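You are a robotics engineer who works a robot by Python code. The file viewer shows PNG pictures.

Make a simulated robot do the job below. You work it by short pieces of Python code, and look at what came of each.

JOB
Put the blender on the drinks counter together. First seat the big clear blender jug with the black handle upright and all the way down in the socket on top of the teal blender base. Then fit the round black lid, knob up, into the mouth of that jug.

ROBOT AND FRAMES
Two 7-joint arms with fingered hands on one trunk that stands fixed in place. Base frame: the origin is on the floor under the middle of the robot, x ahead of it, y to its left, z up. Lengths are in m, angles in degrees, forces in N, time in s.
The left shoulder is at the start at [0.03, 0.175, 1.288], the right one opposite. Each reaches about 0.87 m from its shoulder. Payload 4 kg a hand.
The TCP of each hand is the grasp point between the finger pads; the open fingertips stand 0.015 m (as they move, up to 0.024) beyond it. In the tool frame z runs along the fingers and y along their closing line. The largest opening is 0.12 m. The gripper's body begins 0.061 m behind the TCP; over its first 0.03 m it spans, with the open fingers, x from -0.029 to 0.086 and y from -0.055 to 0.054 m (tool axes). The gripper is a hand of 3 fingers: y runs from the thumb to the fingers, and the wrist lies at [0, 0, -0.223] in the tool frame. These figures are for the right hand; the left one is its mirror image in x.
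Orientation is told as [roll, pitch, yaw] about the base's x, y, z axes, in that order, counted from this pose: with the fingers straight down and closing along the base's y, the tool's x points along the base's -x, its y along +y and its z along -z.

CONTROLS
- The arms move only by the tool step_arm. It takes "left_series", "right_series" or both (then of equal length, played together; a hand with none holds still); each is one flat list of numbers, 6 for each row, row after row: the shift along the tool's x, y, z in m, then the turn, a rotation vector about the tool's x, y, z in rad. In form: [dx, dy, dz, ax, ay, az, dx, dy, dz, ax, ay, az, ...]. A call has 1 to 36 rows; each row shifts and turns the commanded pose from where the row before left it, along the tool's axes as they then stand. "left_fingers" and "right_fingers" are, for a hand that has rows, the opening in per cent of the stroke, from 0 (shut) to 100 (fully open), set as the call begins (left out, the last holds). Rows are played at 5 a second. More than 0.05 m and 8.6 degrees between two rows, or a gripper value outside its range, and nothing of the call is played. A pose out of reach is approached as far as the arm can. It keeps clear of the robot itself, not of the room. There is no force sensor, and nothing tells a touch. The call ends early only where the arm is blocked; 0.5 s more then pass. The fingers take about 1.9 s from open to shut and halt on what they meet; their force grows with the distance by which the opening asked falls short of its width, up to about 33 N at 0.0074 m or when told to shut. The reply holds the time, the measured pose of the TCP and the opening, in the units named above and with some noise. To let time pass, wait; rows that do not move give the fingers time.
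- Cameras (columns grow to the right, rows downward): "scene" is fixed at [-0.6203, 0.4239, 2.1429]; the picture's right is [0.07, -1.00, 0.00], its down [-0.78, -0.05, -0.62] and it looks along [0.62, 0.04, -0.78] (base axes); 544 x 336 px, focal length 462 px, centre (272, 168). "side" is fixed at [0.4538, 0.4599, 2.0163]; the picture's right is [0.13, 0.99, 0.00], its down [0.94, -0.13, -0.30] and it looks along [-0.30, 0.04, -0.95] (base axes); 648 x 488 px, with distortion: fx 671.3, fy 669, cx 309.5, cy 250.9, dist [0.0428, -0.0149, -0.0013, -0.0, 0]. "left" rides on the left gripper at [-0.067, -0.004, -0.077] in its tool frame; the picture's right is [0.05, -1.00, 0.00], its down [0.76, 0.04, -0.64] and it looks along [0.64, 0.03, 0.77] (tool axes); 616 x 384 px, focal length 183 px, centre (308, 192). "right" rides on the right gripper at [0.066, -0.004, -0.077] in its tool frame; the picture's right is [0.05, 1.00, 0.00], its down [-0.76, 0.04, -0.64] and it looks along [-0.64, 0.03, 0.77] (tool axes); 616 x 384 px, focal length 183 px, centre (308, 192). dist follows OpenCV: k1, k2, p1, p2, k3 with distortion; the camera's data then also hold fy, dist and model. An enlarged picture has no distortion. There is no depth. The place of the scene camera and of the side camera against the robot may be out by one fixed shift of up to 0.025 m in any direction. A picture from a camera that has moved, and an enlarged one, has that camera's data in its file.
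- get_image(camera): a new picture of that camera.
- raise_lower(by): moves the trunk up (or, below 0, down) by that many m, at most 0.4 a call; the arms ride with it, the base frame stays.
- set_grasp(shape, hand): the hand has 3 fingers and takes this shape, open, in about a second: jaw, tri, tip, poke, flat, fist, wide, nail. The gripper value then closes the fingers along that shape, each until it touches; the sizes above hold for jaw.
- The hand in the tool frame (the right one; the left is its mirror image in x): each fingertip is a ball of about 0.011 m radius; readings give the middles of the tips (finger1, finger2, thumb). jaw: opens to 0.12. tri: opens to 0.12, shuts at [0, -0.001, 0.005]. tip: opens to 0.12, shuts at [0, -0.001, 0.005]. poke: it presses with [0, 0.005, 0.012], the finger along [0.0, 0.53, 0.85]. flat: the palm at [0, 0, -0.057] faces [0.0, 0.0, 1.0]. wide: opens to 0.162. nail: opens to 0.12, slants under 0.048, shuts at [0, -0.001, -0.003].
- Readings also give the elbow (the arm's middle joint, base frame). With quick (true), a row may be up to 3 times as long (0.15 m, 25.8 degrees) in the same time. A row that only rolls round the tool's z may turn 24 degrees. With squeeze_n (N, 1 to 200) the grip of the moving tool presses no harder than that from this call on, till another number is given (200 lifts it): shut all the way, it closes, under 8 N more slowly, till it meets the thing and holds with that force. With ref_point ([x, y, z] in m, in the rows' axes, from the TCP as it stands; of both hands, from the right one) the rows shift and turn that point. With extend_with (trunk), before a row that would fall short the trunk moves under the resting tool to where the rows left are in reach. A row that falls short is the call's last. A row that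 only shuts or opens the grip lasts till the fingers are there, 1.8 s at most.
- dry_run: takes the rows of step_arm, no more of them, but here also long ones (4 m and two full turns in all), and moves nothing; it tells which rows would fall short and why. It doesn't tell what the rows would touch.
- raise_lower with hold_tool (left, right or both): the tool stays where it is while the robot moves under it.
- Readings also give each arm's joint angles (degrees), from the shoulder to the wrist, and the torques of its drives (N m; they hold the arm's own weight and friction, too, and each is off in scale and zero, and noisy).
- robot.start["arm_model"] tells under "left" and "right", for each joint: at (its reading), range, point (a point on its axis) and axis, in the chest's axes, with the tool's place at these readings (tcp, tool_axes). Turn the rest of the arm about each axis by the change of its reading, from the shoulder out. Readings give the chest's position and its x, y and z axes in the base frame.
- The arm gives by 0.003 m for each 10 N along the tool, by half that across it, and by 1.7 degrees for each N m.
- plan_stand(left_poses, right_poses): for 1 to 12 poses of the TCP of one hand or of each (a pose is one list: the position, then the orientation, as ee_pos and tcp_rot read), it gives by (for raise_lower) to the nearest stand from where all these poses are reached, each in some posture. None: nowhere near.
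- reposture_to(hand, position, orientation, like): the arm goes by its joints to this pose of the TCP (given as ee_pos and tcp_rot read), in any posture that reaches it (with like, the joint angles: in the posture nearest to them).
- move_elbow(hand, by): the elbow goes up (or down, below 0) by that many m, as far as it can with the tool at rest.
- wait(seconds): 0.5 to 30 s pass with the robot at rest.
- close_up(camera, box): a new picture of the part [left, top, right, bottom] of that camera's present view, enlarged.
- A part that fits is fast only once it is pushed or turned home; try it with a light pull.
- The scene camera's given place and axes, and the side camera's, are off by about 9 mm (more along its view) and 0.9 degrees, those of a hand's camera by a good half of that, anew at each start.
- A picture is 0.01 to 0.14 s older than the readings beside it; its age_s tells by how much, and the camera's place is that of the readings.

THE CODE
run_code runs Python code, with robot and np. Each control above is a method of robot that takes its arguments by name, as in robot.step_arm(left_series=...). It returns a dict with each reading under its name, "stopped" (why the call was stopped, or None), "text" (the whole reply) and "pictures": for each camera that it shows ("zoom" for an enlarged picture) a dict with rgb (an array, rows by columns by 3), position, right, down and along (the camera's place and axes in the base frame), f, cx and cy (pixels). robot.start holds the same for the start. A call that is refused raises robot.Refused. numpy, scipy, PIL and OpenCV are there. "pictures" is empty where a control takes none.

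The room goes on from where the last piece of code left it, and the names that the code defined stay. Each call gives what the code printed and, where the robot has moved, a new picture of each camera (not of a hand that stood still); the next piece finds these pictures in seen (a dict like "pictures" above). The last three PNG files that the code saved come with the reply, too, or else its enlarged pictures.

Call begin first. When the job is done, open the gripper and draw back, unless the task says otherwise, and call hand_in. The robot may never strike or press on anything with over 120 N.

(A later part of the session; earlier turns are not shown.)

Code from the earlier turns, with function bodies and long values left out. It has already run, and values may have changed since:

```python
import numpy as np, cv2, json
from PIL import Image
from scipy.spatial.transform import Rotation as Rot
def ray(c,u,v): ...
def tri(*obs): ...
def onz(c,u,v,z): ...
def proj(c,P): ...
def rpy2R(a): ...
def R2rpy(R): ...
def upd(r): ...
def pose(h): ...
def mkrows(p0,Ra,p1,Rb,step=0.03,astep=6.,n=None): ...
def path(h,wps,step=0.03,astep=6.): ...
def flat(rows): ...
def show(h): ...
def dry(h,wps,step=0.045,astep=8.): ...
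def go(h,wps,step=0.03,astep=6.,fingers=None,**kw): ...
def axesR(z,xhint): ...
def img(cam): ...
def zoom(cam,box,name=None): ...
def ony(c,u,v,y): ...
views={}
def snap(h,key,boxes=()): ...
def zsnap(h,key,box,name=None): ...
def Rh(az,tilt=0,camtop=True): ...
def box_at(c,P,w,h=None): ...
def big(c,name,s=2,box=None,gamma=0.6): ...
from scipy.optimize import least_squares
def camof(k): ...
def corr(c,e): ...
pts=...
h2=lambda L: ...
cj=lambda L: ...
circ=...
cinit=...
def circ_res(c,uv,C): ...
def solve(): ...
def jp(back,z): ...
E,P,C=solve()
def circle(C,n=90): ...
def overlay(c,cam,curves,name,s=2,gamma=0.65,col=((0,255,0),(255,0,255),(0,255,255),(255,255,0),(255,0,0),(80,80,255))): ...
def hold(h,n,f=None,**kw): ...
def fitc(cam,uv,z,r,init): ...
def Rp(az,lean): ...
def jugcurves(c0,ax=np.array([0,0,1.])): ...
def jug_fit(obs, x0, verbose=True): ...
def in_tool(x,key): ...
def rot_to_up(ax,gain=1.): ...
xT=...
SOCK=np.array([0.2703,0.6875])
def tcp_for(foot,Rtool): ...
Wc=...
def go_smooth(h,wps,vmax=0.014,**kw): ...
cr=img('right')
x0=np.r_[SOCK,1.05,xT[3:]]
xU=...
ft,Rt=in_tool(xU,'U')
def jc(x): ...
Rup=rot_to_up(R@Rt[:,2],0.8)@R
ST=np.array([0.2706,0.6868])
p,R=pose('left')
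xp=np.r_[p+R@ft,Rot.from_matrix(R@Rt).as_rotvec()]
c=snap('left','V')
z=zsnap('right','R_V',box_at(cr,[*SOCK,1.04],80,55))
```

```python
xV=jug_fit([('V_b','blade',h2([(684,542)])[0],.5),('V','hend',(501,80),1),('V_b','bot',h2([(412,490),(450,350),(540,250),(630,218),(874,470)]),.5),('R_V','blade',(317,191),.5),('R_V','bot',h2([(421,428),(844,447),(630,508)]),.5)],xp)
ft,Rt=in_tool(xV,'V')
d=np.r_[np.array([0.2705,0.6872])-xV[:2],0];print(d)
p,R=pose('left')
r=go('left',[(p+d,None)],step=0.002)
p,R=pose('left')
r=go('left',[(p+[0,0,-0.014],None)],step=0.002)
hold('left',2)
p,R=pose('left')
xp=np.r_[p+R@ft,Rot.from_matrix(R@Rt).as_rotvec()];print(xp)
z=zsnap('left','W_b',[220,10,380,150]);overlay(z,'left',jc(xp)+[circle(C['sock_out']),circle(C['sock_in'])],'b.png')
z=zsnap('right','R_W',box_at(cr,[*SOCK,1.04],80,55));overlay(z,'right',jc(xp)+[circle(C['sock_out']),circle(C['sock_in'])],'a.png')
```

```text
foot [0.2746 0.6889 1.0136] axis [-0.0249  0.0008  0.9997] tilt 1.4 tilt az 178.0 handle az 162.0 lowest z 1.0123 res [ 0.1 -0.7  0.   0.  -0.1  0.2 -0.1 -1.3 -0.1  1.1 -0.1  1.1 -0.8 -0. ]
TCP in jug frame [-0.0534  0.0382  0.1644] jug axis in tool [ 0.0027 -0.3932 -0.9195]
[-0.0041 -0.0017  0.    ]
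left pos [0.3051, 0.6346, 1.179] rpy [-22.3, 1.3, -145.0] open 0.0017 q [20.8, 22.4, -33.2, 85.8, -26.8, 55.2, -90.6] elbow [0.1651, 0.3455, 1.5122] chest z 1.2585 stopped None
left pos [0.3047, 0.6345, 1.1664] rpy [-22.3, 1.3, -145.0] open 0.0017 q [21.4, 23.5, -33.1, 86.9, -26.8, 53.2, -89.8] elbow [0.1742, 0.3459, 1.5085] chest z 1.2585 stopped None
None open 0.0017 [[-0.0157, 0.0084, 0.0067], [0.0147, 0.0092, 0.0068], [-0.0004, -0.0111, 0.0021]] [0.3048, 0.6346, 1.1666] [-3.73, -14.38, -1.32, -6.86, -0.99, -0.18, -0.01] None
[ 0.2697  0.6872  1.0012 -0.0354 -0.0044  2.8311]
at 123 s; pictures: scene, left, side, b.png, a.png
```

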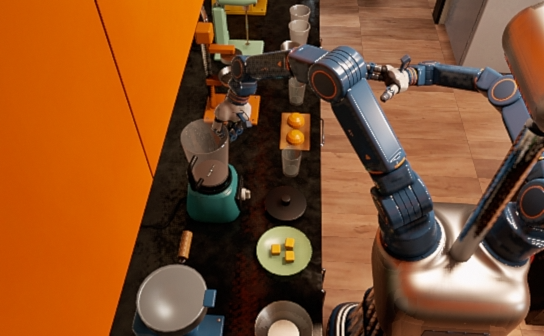

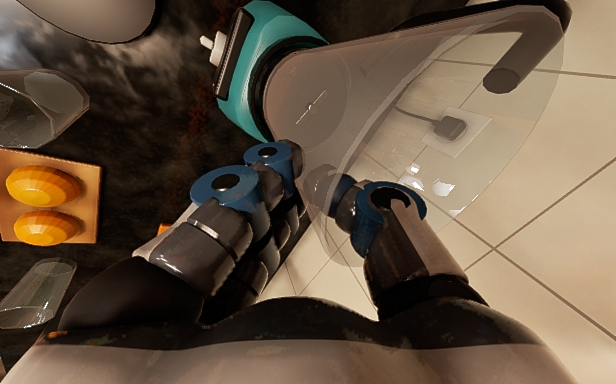

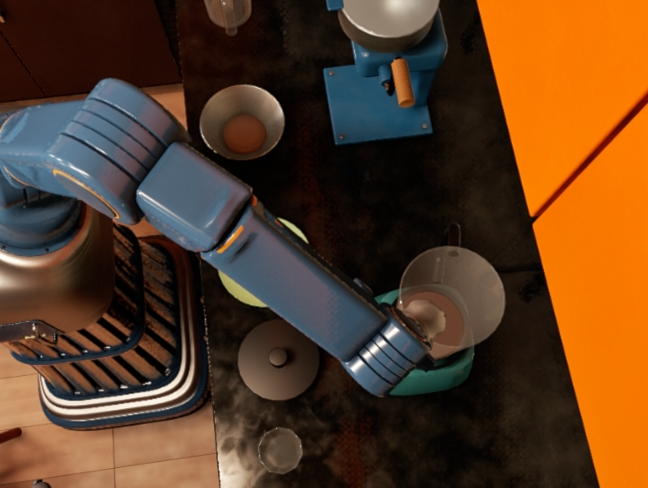

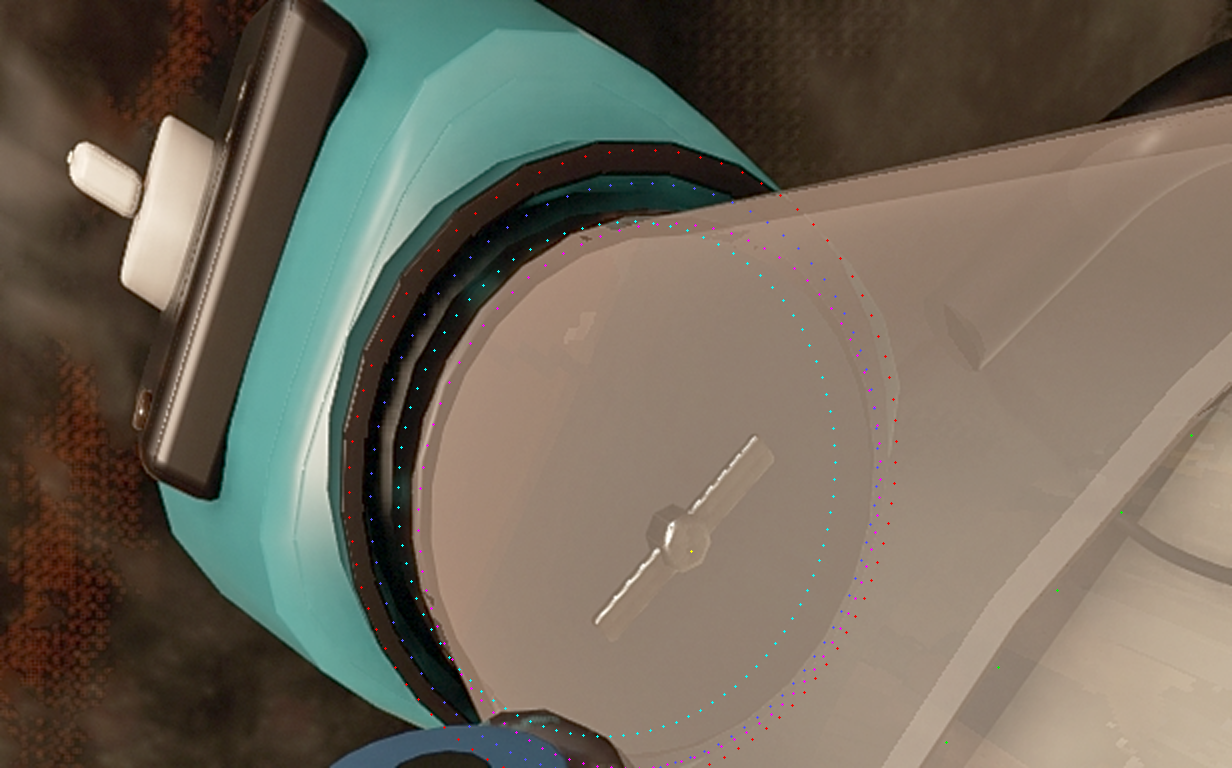

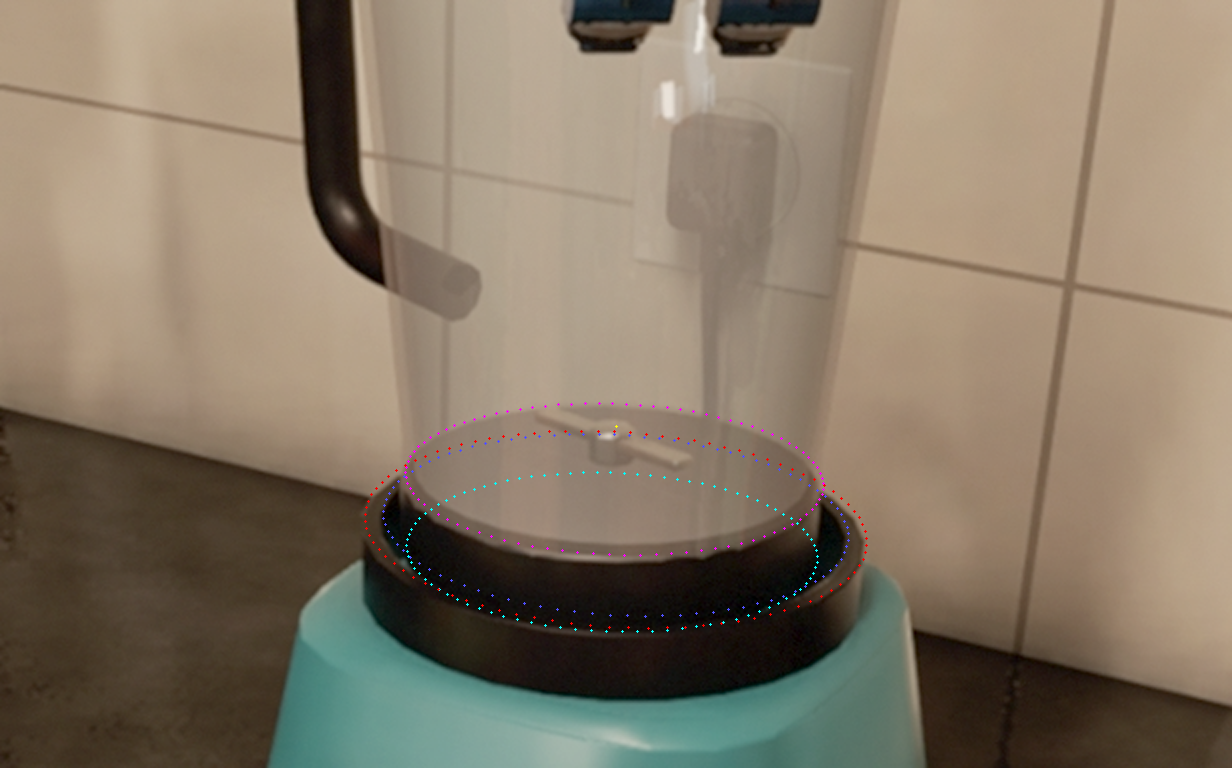

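```python
p,R=pose('left')
ims=[views['W_b']['rgb'][150:384,200:450]]
for i,dz in enumerate((0.005,0.009,0.012)):
    r=go('left',[(p+[0.0008,0.0003,-dz],None)],step=0.0015)
    hold('left',1)
    z=zsnap('left','X%d'%i,[220,10,380,150]);ims.append(z['rgb'][150:384,200:450])
    z=zsnap('right','R_X%d'%i,box_at(cr,[*SOCK,1.04],80,55))
Image.fromarray(np.hstack(ims)).save('a.png')
Image.fromarray(np.hstack([views[k]['rgb'][150:384,160:460] for k in('R_W','R_X0','R_X1','R_X2')])).save('b.png')
```

```text
left pos [0.3063, 0.6348, 1.1628] rpy [-22.3, 1.3, -145.0] open 0.0017 q [21.6, 24.0, -33.0, 86.6, -26.6, 52.9, -89.8] elbow [0.1747, 0.3502, 1.5049] chest z 1.2585 stopped None
None open 0.0017 [[-0.0157, 0.0084, 0.0067], [0.0147, 0.0092, 0.0068], [-0.0004, -0.0111, 0.0021]] [0.3061, 0.6344, 1.1627] [-4.03, -14.94, -1.08, -7.03, -1.02, -0.22, -0.02] None
left pos [0.3062, 0.6351, 1.1557] rpy [-22.3, 1.3, -145.0] open 0.0017 q [21.9, 24.4, -33.0, 87.2, -26.6, 51.9, -89.6] elbow [0.1752, 0.3489, 1.5017] chest z 1.2585 stopped None
None open 0.0017 [[-0.0157, 0.0084, 0.0067], [0.0147, 0.0092, 0.0068], [-0.0004, -0.0111, 0.0021]] [0.3064, 0.635, 1.1558] [-3.86, -14.9, -1.46, -6.71, -0.96, -0.16, -0.01] None
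left pos [0.3046, 0.6359, 1.1549] rpy [-22.3, 1.2, -145.0] open 0.0017 q [22.0, 24.4, -33.0, 87.4, -26.6, 51.6, -89.5] elbow [0.1773, 0.3495, 1.5041] chest z 1.2585 stopped None
None open 0.0017 [[-0.0157, 0.0084, 0.0067], [0.0147, 0.0092, 0.0068], [-0.0004, -0.0111, 0.0021]] [0.3047, 0.6359, 1.1551] [-3.75, -15.18, -1.37, -7.01, -0.96, -0.15, -0.01] None
at 127 s; pictures: scene, left, side, a.png, b.png
```

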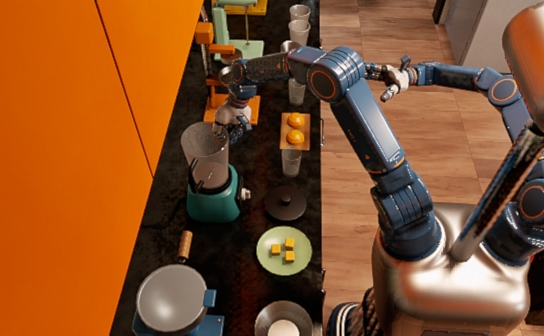

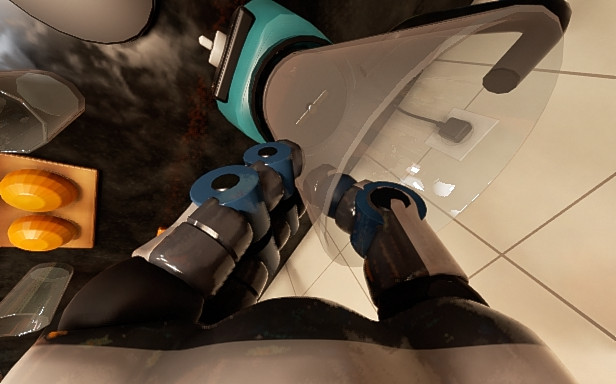

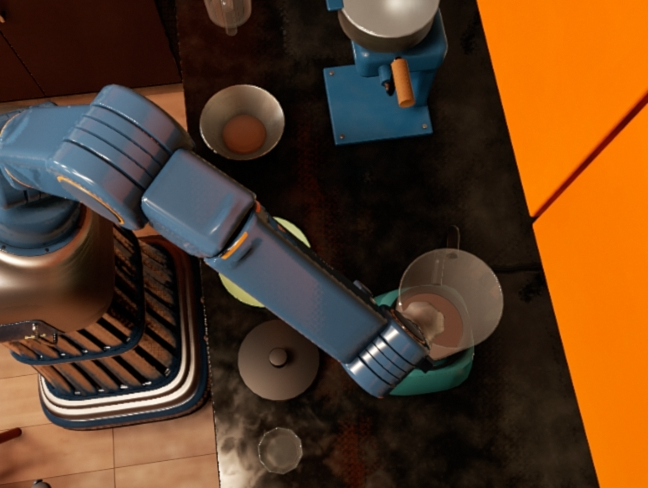

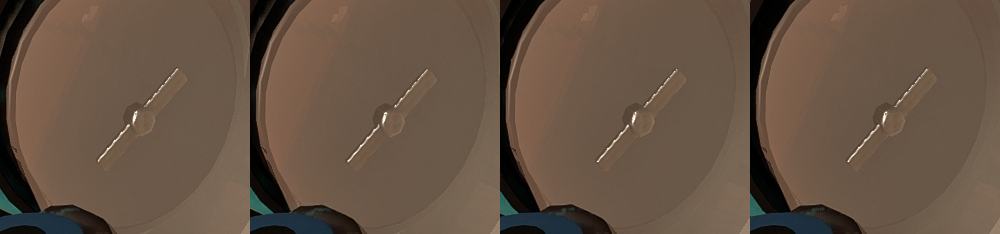

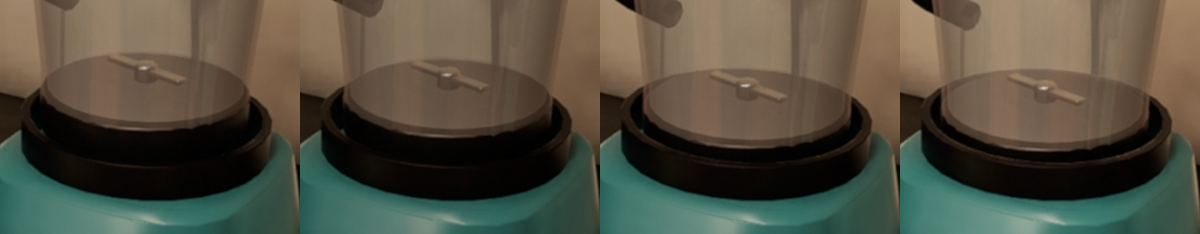

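```python
def down(h,d,n=2):
    p,R=pose(h);row=list(R.T@np.array(d,float)/n)+[0,0,0]
    r=upd(robot.step_arm(**{h+'_series':flat([row]*n+[[0]*6])}));print(r[h+'_ee_pos'],r[h+'_tcp_rot'],r[h+'_opening'],r[h+'_joint torques'],r['stopped']);return r
ims=[views['X2']['rgb'][150:384,200:450]]
for i in range(2):
    down('left',[0.0005,0,-0.003])
    z=zsnap('left','Y%d'%i,[220,10,380,150]);ims.append(z['rgb'][150:384,200:450])
    z=zsnap('right','R_Y%d'%i,box_at(cr,[*SOCK,1.04],80,55))
Image.fromarray(np.hstack(ims)).save('a.png')
Image.fromarray(np.hstack([views[k]['rgb'][150:384,160:460] for k in('R_X2','R_Y0','R_Y1')])).save('b.png')
```

```text
[0.3056, 0.6348, 1.1524] [-22.4, 1.3, -145.0] 0.0017 [-4.09, -14.33, -1.67, -6.11, -0.88, -0.03, 0.0] None
[0.306, 0.6338, 1.1528] [-22.4, 1.3, -145.0] 0.0017 [-2.86, -12.31, -1.9, -4.08, -0.56, 0.0, 0.04] None
at 129 s; pictures: scene, side, a.png, b.png
```

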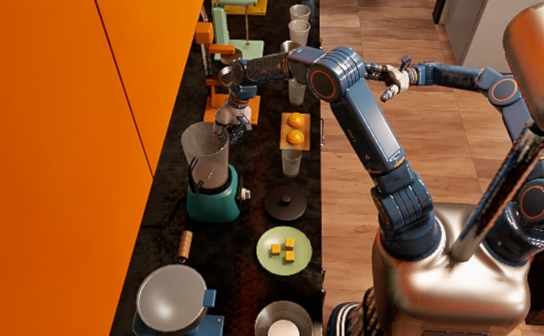

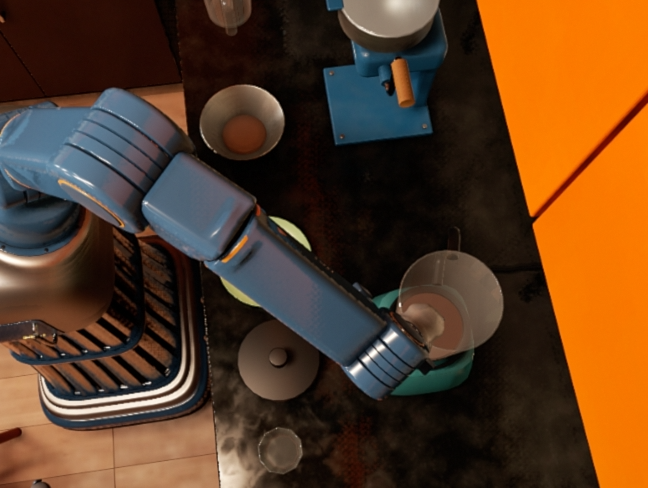

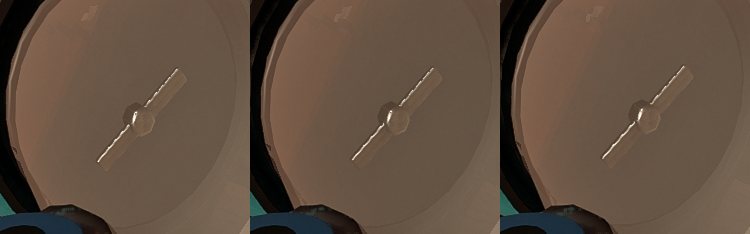

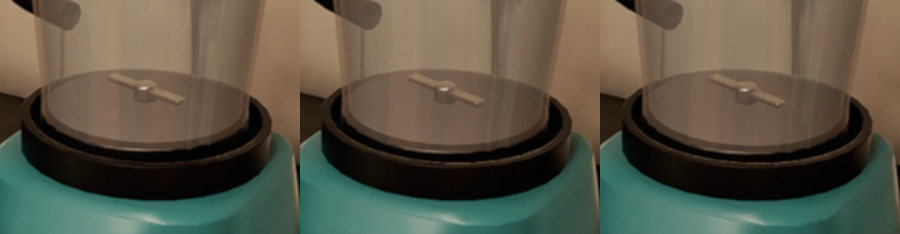

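```python
hold('left',4,10)
hold('left',4,35)
p,R=pose('left')
r=go('left',[(p+[0,0,0.07],None)],step=0.012)
c=snap('left','Z')
z=zsnap('right','R_Z',box_at(cr,[*SOCK,1.09],150,110))
xs=np.r_[SOCK,0.988,0,0,2.83]
overlay(z,'right',jc(xs)+[circle(C['sock_out'])],'a.png')
z=zsnap('left','Z_b',[230,0,530,215]);overlay(z,'left',jc(xs)+[circle(C['sock_out'])],'b.png')
```

```text
10 open 0.0117 [[-0.0163, 0.0161, 0.0042], [0.0147, 0.0173, 0.0048], [0.0005, -0.0185, 0.003]] [0.3069, 0.6361, 1.1497] [-3.58, -13.22, -1.13, -5.3, -0.36, -0.14, 0.0] None
35 open 0.042 [[-0.0162, 0.0316, 0.004], [0.0155, 0.0309, 0.0057], [0.0001, -0.0329, 0.0035]] [0.3068, 0.6361, 1.1497] [-3.02, -13.16, -1.15, -5.44, -0.32, -0.19, 0.02] None
left pos [0.3064, 0.6351, 1.2198] rpy [-22.4, 1.3, -145.1] open 0.042 q [19.8, 19.9, -32.4, 82.1, -27.3, 61.3, -92.2] elbow [0.1562, 0.3407, 1.5161] chest z 1.2568 stopped None
at 134 s; pictures: scene, left, side, a.png, b.png
```

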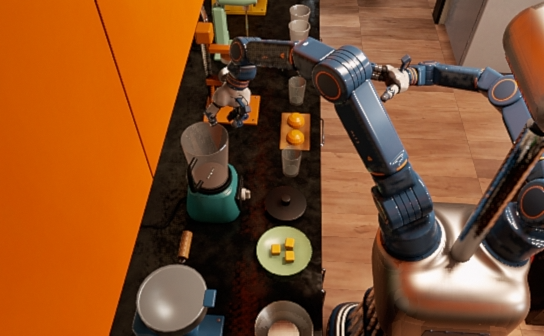

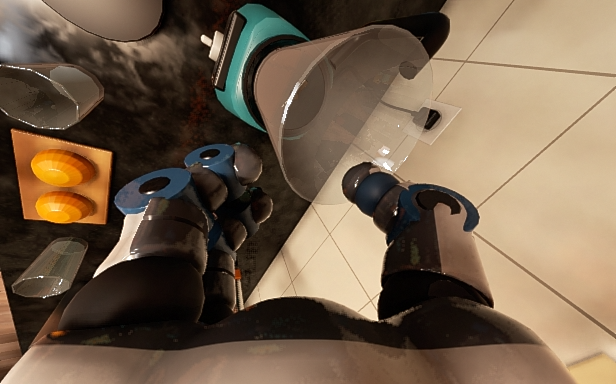

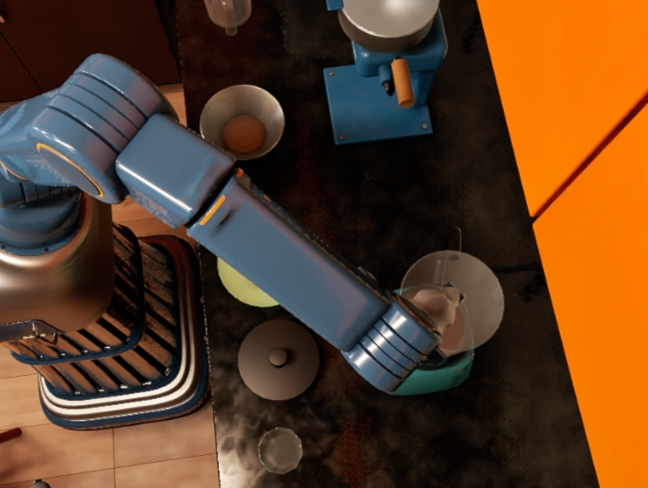

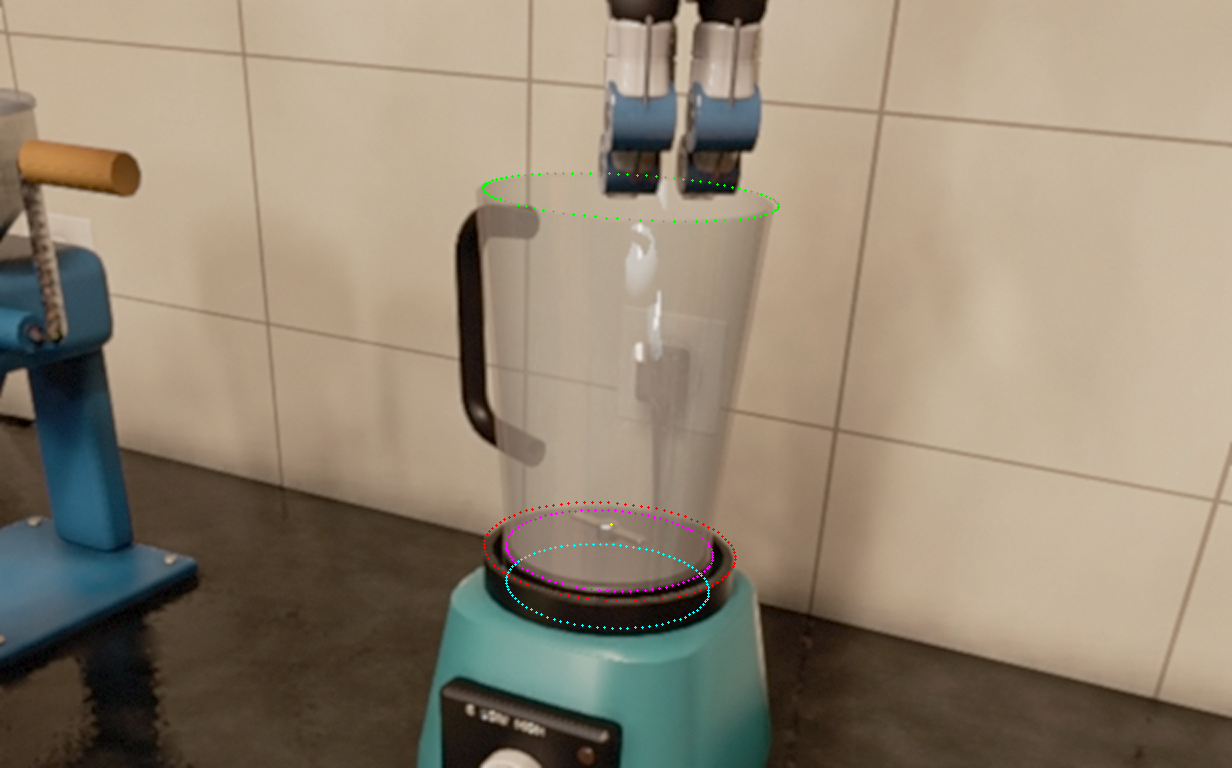

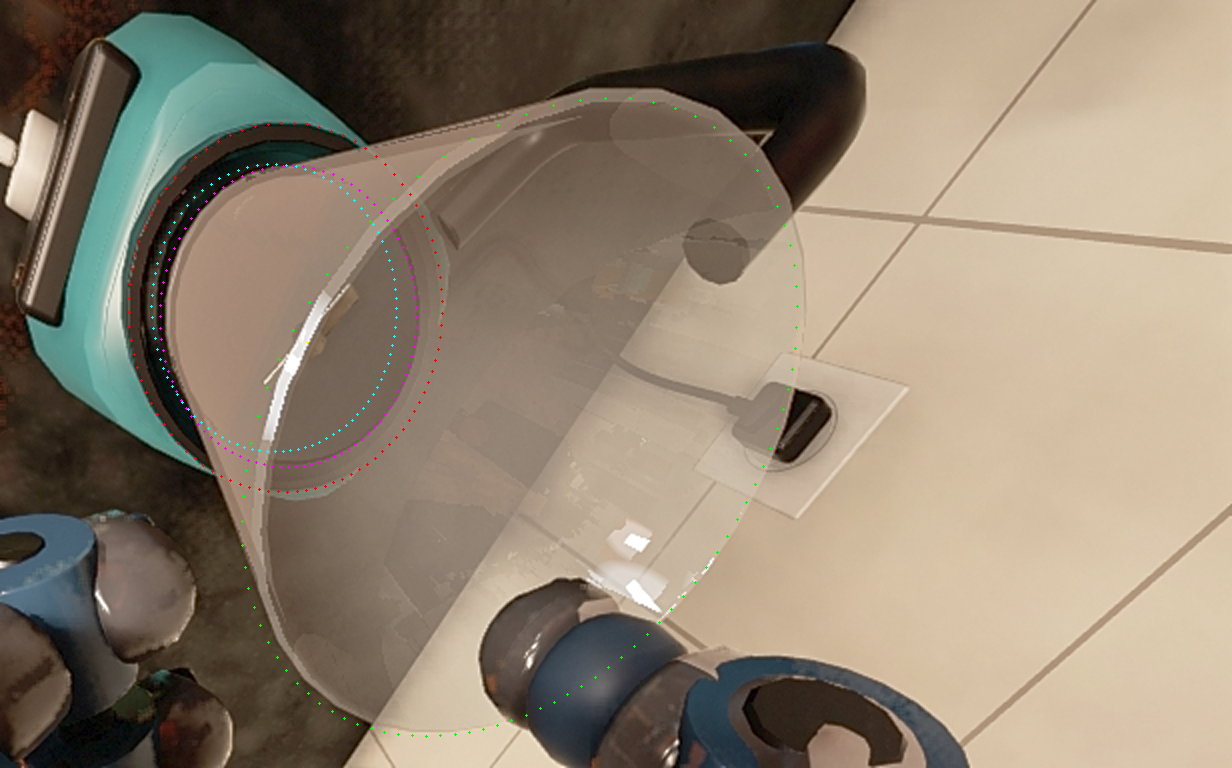

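```python
RL=rpy2R([0,0,-135])
r=go('left',[([0.30,0.60,1.24],None),([0.29,0.60,1.25],RL)],step=0.02,astep=5,fingers=55)
c=snap('left','AA')
z=zsnap('left','AA_b',box_at(c,[*SOCK,1.17],260,190));overlay(z,'left',jc(xs)+[circle(C['sock_out'])],'a.png')
KN=np.array([0.2702,0.4521])
r=go('left',[([*KN,1.22],RL),([*KN,0.99],RL)],step=0.03)
c=snap('left','AB')
z=zsnap('left','AB_b',box_at(c,[*KN,0.89],260,190));overlay(z,'left',[circle(C['lid']),circle(C['knobc'])],'b.png')
z=zsnap('right','R_AB',box_at(img('right'),[*KN,0.91],100,70));overlay(z,'right',[circle(C['lid']),circle(C['knobc'])],'c.png')
```

```text
left pos [0.2893, 0.6006, 1.2507] rpy [0.1, -0.4, -134.9] open 0.0658 q [28.0, 14.6, -30.6, 77.6, -3.5, 73.3, -101.1] elbow [0.1236, 0.3489, 1.5318] chest z 1.2568 stopped None
left pos [0.2712, 0.4519, 0.9903] rpy [0.0, 0.2, -134.8] open 0.0658 q [29.1, 25.5, -23.1, 123.0, -10.3, 18.0, -84.3] elbow [0.1747, 0.3662, 1.4945] chest z 1.2568 stopped None
at 139 s; pictures: scene, left, side, a.png, b.png, c.png
```

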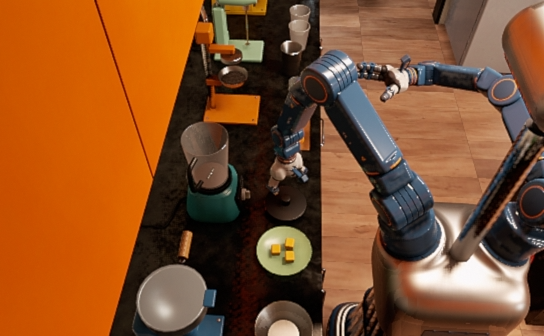

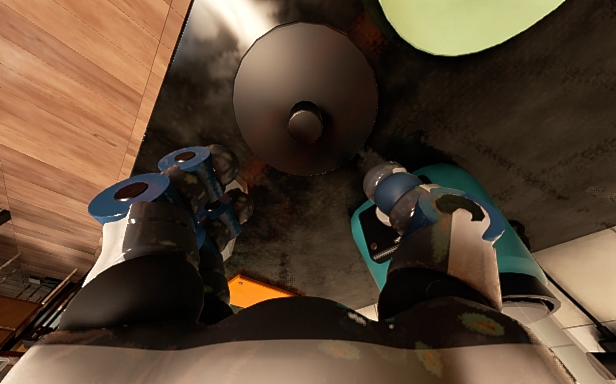

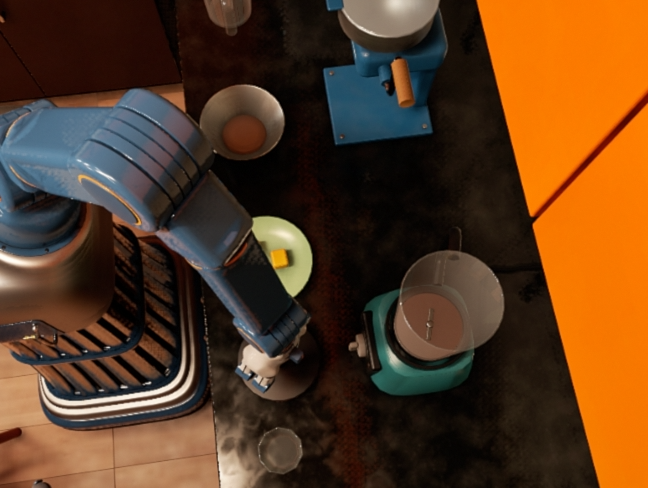

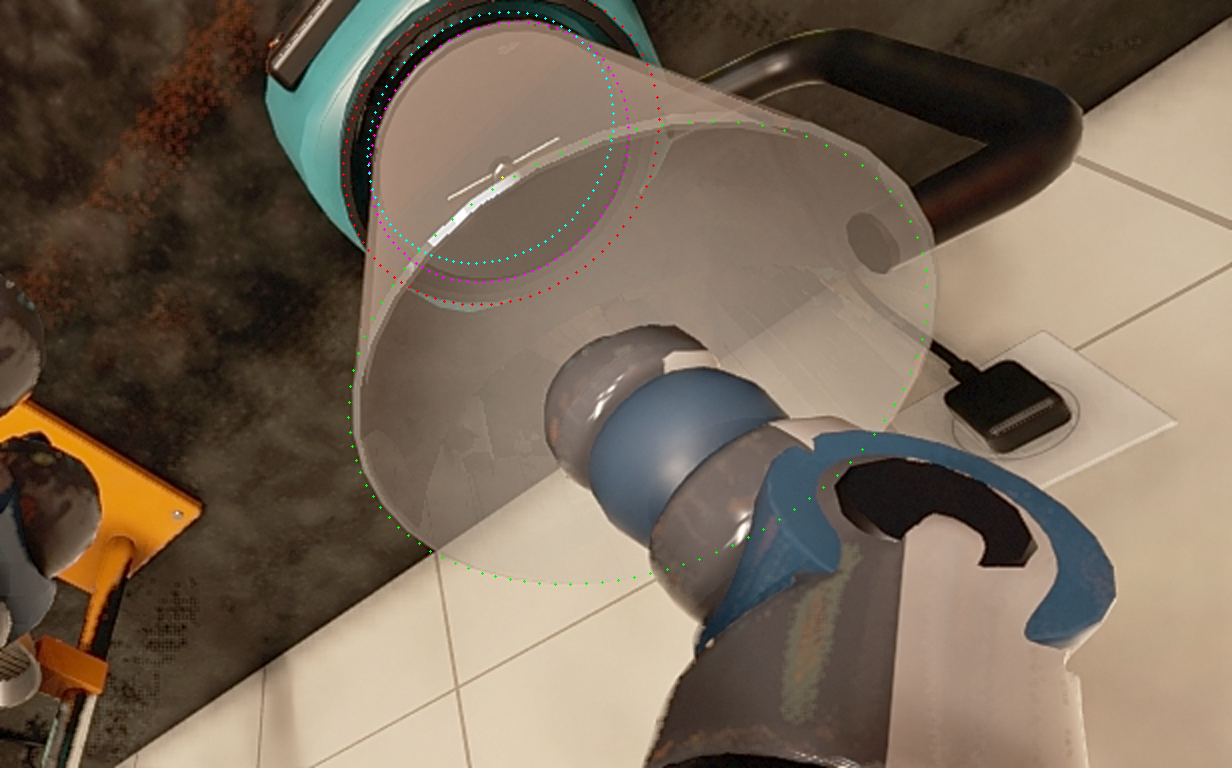

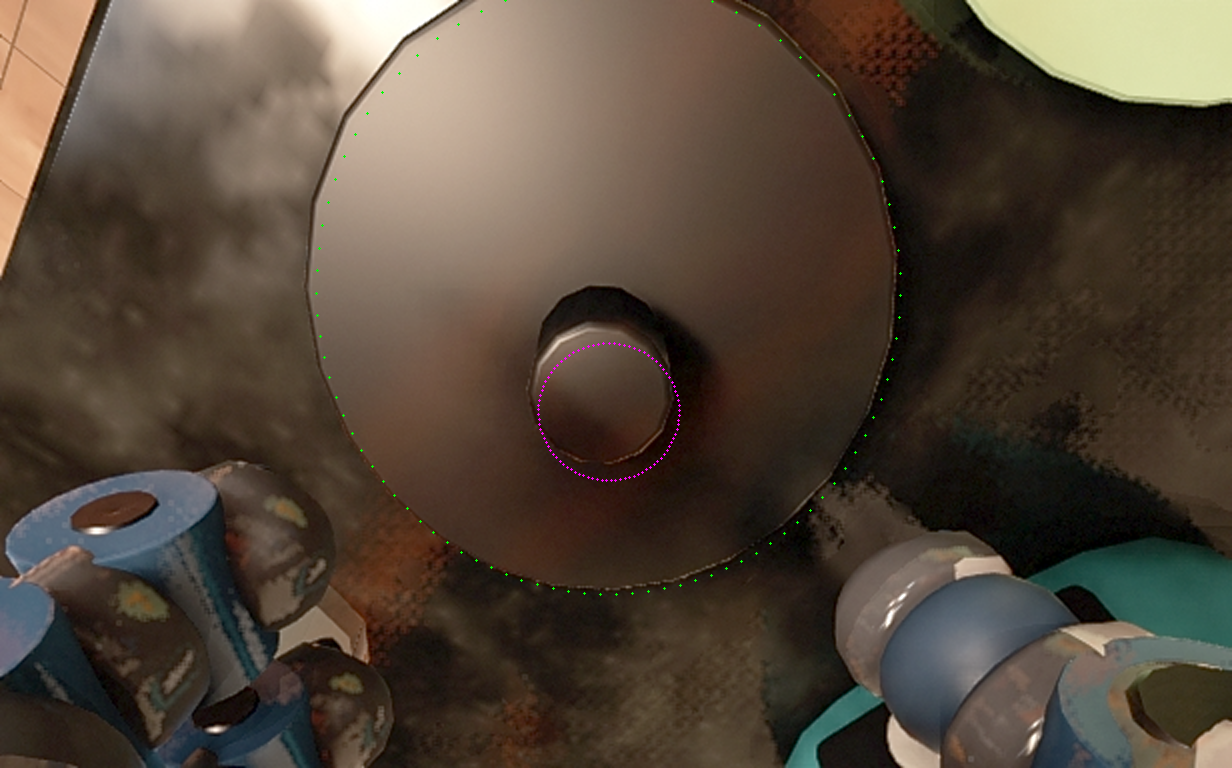

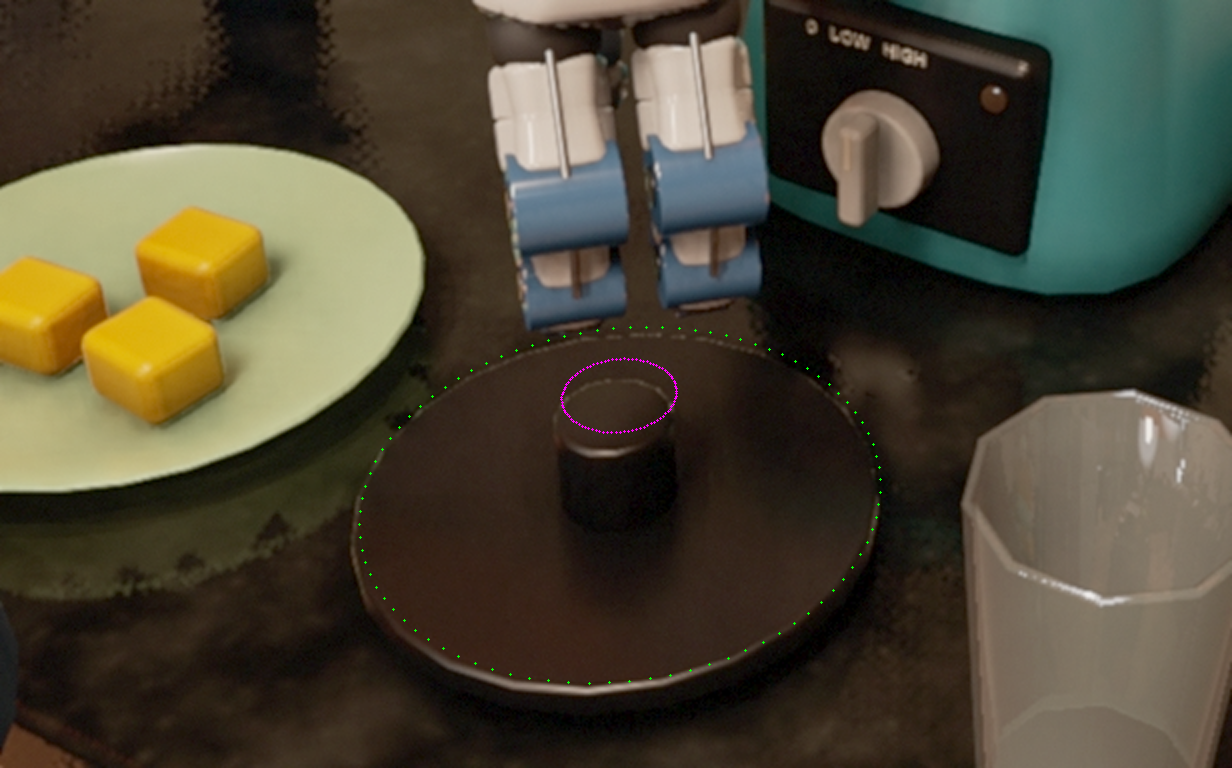

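```python
def cfit(obs,init,fix=None):
    def f(x):
        xx=x.copy()
        if fix: 
            for k,v in fix.items(): xx[k]=v
        return np.concatenate([np.array(circ_res(corr(views[k],E[camof(k)]),uv,xx))*w for k,uv,w in obs])
    s=least_squares(f,np.array(init,float),x_scale=0.01,loss='soft_l1');x=s.x
    if fix:
        for k,v in fix.items(): x[k]=v
    print(x,np.round(s.fun,1));return x
lidC=cfit([('AB_b',h2([(405,38),(342,117),(311,205),(306,290),(335,400),(420,522),(520,577),(610,591),(720,568),(815,500),(880,385),(898,280),(880,170),(835,85),(770,18)]),1),
 ('R_AB',h2([(353,530),(400,425),(520,353),(650,333),(780,362),(878,490),(845,585),(730,662),(590,690),(445,660),(375,598)]),.7)],C['lid'])
knC=cfit([('AB_b',h2([(527,388),(545,345),(595,322),(645,335),(673,390),(655,442),(605,466),(550,445)]),1),
 ('R_AB',h2([(554,420),(615,378),(676,412),(615,453)]),.7)],C['knobc'])
rimC=cfit([('AA_b',h2([(353,420),(372,497),(437,555),(885,428),(925,350),(940,275),(915,195),(860,148),(790,120),(700,111),(600,130),(510,172),(425,243),(375,320)]),1),
 ('Z_b',h2([(620,88),(715,108),(778,175),(805,290),(790,410),(745,512),(660,622),(370,728),(285,662),(255,580),(262,440),(318,297),(410,195)]),1),
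 ('R_Z',h2([(477,190),(774,207)]),.7)],[*SOCK,1.18,.067])
```

```text
[0.2701 0.4497 0.8784 0.0711] [ 0.6  1.2  0.6 -0.3 -2.3 -0.3 -0.2  0.3  1.1  1.1 -0.5 -0.2  0.1 -0.1
  0.6 -1.3 -0.8 -0.9 -0.9 -1.   0.2  1.1 -0.5 -0.8 -0.9 -1.8]
[0.2702 0.4497 0.9059 0.016 ] [ 0.2  0.2 -0.3  0.7 -0.2 -0.1  0.1 -0.2 -0.3 -0.4  0.4 -0.8]
[0.2689 0.6899 1.1785 0.0687] [ 0.   2.5  1.4 -1.6 -2.8 -0.6  1.  -0.2  0.2  1.6  2.1  1.9  1.1 -0.2
 -1.2  1.1  0.7 -0.2  0.6 -0.1 -0.7  1.7  0.4 -1.7 -3.6 -2.5 -6.3  0.8
 -1.9]
at 139 s; pictures: none, as the robot has not moved
```

```python
circ['lid']+= [('AB_b',h2([(405,38),(342,117),(311,205),(306,290),(335,400),(420,522),(520,577),(610,591),(720,568),(815,500),(880,385),(898,280),(880,170),(835,85),(770,18)])),
 ('R_AB',h2([(353,530),(400,425),(520,353),(650,333),(780,362),(878,490),(845,585),(730,662),(590,690),(445,660),(375,598)]))]
circ['knobc']+=[('AB_b',h2([(527,388),(545,345),(595,322),(645,335),(673,390),(655,442),(605,466),(550,445)])),('R_AB',h2([(554,420),(615,378),(676,412),(615,453)]))]
pts['knob']+=[('AB_b',300,197),('R_AB',307.5,208)]
circ['rim2']=[('AA_b',h2([(353,420),(372,497),(437,555),(885,428),(925,350),(940,275),(915,195),(860,148),(790,120),(700,111),(600,130),(510,172),(425,243),(375,320)])),
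 ('Z_b',h2([(620,88),(715,108),(778,175),(805,290),(790,410),(745,512),(660,622),(370,728),(285,662),(255,580),(262,440)])),('R_Z',h2([(477,190),(774,207)]))]
cinit['rim2']=[*SOCK,1.18,.067]
pts['oBL']+=[('Z_b',347,234)];pts['oBR']+=[('Z_b',398.5,258.5)]
pts['oTR']=[('Z_b',454.5,193.5),('AA_b',588.5,212),('C_jug',534,46),('Z3',587,53)]
pts['oTL']=[('Z_b',391,176),('AA_b',521.5,165),('C_jug',440,39),('Z3',491,41)]
E_old=E
E,P,C=solve()
```

```text
blade [0.0309 0.8543 0.8927] [ 0.4  0.3 -0.7  0.4  1.   0.5  0.9  0.1 -0.3 -0.7]
hend [-0.0314  0.8752  1.0318] [ 0.  -0.3 -0.6  0.5  1.4 -1.6 -0.4  0.4]
bolt [-0.1405  0.7832  0.8739] [-0.5  1.   0.5  0.  -0.3  0.7  1.   0.1]
knob [0.2695 0.4497 0.9068] [-0.6  0.2 -0.2  0.4 -0.2  3.  -0.1  0.6  0.  -0.3]
oBL [0.1297 0.9852 0.9811] [  2.1   1.1   0.3  -0.5   0.8   0.4  -0.4  -1.1  45.6 -58.8]
oBR [0.211  0.9873 0.9799] [  0.9  -0.6  -0.8  -0.3  -0.1   1.5   0.   -1.6 -51.1 -23.8]
t1 [0.0491 0.9875 1.0005] [-0.8  0.6  1.4 -0.2  0.6  0.7 -0.6 -0.7]
t2 [-0.2051  0.9904  0.9989] [-0.1  0.3  1.1 -0.4 -0.2 -0.5 -0.2  0.3]
oTR [0.1241 1.0107 1.0462] [ -1.5   1.4  -0.7   0.3 -94.3  -5.2 -91.    0.1]
oTL [0.1698 0.8555 1.0969] [ 21.7   0.1   0.4  13.   28.5  51.2 -15.8   0.9]
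sock_out A_sock [0.2706 0.687  1.0098 0.0656] rms 0.6
sock_out B_sock [0.2706 0.687  1.0098 0.0656] rms 0.8
sock_out Z4 [0.2706 0.687  1.0098 0.0656] rms 0.4
sock_in A_sock [0.2708 0.6863 1.0105 0.0607] rms 0.5
sock_in B_sock [0.2708 0.6863 1.0105 0.0607] rms 0.7
sock_floor A_sock [0.2707 0.6868 0.994  0.0574] rms 1.9
sock_floor B_sock [0.2707 0.6868 0.994  0.0574] rms 0.9
jug_rim C_jug [0.0366 0.8447 1.0599 0.0647] rms 0.9
jug_rim B_jug [0.0366 0.8447 1.0599 0.0647] rms 2.7
jug_rim Z3 [0.0366 0.8447 1.0599 0.0647] rms 5.0
jug_rim ZL [0.0366 0.8447 1.0599 0.0647] rms 3.7
jug_rim D_jug [0.0366 0.8447 1.0599 0.0647] rms 10.7
jug_bot C_jug [0.0311 0.8539 0.8801 0.054 ] rms 0.8
jug_bot B_jug [0.0311 0.8539 0.8801 0.054 ] rms 1.2
jug_bot Z3 [0.0311 0.8539 0.8801 0.054 ] rms 0.9
jug_bot ZL [0.0311 0.8539 0.8801 0.054 ] rms 1.6
jug_bot D_jug [0.0311 0.8539 0.8801 0.054 ] rms 0.5
lid A_lid [0.2696 0.4505 0.8789 0.071 ] rms 1.9
lid B_lid [0.2696 0.4505 0.8789 0.071 ] rms 2.2
lid Z1c [0.2696 0.4505 0.8789 0.071 ] rms 1.5
lid AB_b [0.2696 0.4505 0.8789 0.071 ] rms 1.2
lid R_AB [0.2696 0.4505 0.8789 0.071 ] rms 1.0
knobc A_lid [0.2695 0.45   0.9074 0.0157] rms 1.1
knobc B_lid [0.2695 0.45   0.9074 0.0157] rms 1.7
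knobc AB_b [0.2695 0.45   0.9074 0.0157] rms 0.8
knobc R_AB [0.2695 0.45   0.9074 0.0157] rms 0.9
rim2 AA_b [0.2689 0.6897 1.1801 0.0684] rms 1.2
rim2 Z_b [0.2689 0.6897 1.1801 0.0684] rms 1.5
rim2 R_Z [0.2689 0.6897 1.1801 0.0684] rms 1.0
{'left': array([ 0.0028,  0.0023,  0.0007,  0.0004,  0.0037, -0.0036]), 'right': array([ 0.0025, -0.0042, -0.0053, -0.0022, -0.0009,  0.0004]), 'side': array([ 0., -0., -0.,  0., -0., -0.])}
at 139 s; pictures: none, as the robot has not moved
```

```python
pts['oBL']=pts['oBL'][:-1]+[('Z_b',391,176),('AA_b',521.5,165)][:1]
pts['oBR']=pts['oBR'][:-1]+[('Z_b',347,234)]
pts['oTL']=[('Z_b',454.5,193.5),('AA_b',588.5,212),('C_jug',440,39),('Z3',491,41)]
pts['oTR']=[('Z_b',398.5,258.5),('C_jug',534,46),('Z3',587,53)]
pts['oBL']+=[('AA_b',521.5,165)]
E,P,C=solve()
```

```text
blade [0.0304 0.8549 0.8915] [-0.1 -0.1 -1.1  0.1  0.7  0.5  0.7 -0.  -0.5  0. ]
hend [-0.032   0.8759  1.0305] [-0.1 -0.6 -0.8  0.3  1.4 -1.1 -0.6  0.6]
bolt [-0.1407  0.7829  0.8731] [-0.6  0.5  0.2 -0.9 -0.9  0.7  0.5  0. ]
knob [0.2696 0.4494 0.9064] [-0.2 -0.1 -0.5  0.2 -0.1  2.9 -0.1  0.7 -0.1 -0.3]
oBL [0.1296 0.9849 0.9809] [ 1.6  0.8 -0.2 -0.4  0.3 -0.4 -0.7 -0.4  1.  -0.8 -0.7  0.3]
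oBR [0.2111 0.9864 0.9799] [ 0.7 -0.4 -1.2  0.2 -0.6  0.8  0.  -0.7 -0.3  0.5]
t1 [0.0494 0.9869 1.0003] [-1.   0.3  1.3  0.1  0.5  0.  -0.3 -0.1]
t2 [-0.2034  0.9888  0.9987] [-0.4  0.3  0.9  0.2  0.  -0.8 -0.   0.5]
oTR [0.211  0.9841 1.0629] [ 0.2  1.  -0.   0.1 -0.4  0.2]
oTL [0.1288 0.9877 1.0608] [ 1.3 -0.4 -0.5 -0.2  0.5 -0.6 -0.1  0.6]
sock_out A_sock [0.2705 0.6873 1.0091 0.0656] rms 0.6
sock_out B_sock [0.2705 0.6873 1.0091 0.0656] rms 0.8
sock_out Z4 [0.2705 0.6873 1.0091 0.0656] rms 0.5
sock_in A_sock [0.2709 0.6861 1.0111 0.0605] rms 0.5
sock_in B_sock [0.2709 0.6861 1.0111 0.0605] rms 0.7
sock_floor A_sock [0.2708 0.6862 0.9952 0.0572] rms 1.9
sock_floor B_sock [0.2708 0.6862 0.9952 0.0572] rms 0.8
jug_rim C_jug [0.0311 0.8541 1.0511 0.0672] rms 0.9
jug_rim B_jug [0.0311 0.8541 1.0511 0.0672] rms 1.3
jug_rim Z3 [0.0311 0.8541 1.0511 0.0672] rms 0.6
jug_rim ZL [0.0311 0.8541 1.0511 0.0672] rms 2.2
jug_rim D_jug [0.0311 0.8541 1.0511 0.0672] rms 0.8
jug_bot C_jug [0.0306 0.8548 0.8788 0.0542] rms 0.8
jug_bot B_jug [0.0306 0.8548 0.8788 0.0542] rms 0.8
jug_bot Z3 [0.0306 0.8548 0.8788 0.0542] rms 0.9
jug_bot ZL [0.0306 0.8548 0.8788 0.0542] rms 1.7
jug_bot D_jug [0.0306 0.8548 0.8788 0.0542] rms 0.4
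lid A_lid [0.2696 0.4501 0.8784 0.0711] rms 1.9
lid B_lid [0.2696 0.4501 0.8784 0.0711] rms 2.2
lid Z1c [0.2696 0.4501 0.8784 0.0711] rms 1.4
lid AB_b [0.2696 0.4501 0.8784 0.0711] rms 1.3
lid R_AB [0.2696 0.4501 0.8784 0.0711] rms 1.1
knobc A_lid [0.2696 0.4497 0.9069 0.0157] rms 1.3
knobc B_lid [0.2696 0.4497 0.9069 0.0157] rms 1.8
knobc AB_b [0.2696 0.4497 0.9069 0.0157] rms 0.8
knobc R_AB [0.2696 0.4497 0.9069 0.0157] rms 0.9
rim2 AA_b [0.2689 0.6897 1.1796 0.0687] rms 1.1
rim2 Z_b [0.2689 0.6897 1.1796 0.0687] rms 1.4
rim2 R_Z [0.2689 0.6897 1.1796 0.0687] rms 0.9
{'left': array([ 0.002 ,  0.0017,  0.0004, -0.0012,  0.006 , -0.0039]), 'right': array([ 0.0022, -0.0043, -0.0057, -0.0032, -0.0003,  0.0004]), 'side': array([-0., -0., -0.,  0., -0.,  0.])}
at 139 s; pictures: none, as the robot has not moved
```

```python
KN=np.array([0.2697,0.4498])
G=np.r_[KN,0.9005]-RL[:,1]*0.0015
r=go('left',[(G+[0,0,0.025],RL)],step=0.015,fingers=48)
r=go('left',[(G,RL)],step=0.006)
hold('left',1)
c=snap('left','AC');overlay(c,'left',[circle(C['lid']),circle(C['knobc'])],'b.png')
z=zsnap('right','R_AC',box_at(img('right'),[*KN,0.91],100,70));big(z,'c.png',2,None,0.6)
```

```text
left pos [0.2698, 0.4531, 0.9251] rpy [0.0, 0.1, -135.3] open 0.0565 q [35.3, 36.2, -19.2, 120.2, -9.5, 9.7, -85.6] elbow [0.204, 0.3946, 1.4442] chest z 1.2568 stopped None
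left pos [0.2696, 0.4493, 0.8981] rpy [0.1, 0.1, -134.7] open 0.0565 q [36.7, 40.3, -18.4, 119.0, -9.3, 6.7, -85.1] elbow [0.2159, 0.3987, 1.4249] chest z 1.2568 stopped None
None open 0.0565 [[-0.0159, 0.0388, 0.0045], [0.0147, 0.0391, 0.0056], [-0.0003, -0.041, 0.0039]] [0.2695, 0.4493, 0.8982] [-3.41, -14.05, -0.3, -0.99, 0.0, -0.2, 0.03] None
at 142 s; pictures: scene, left, side, b.png, c.png
```

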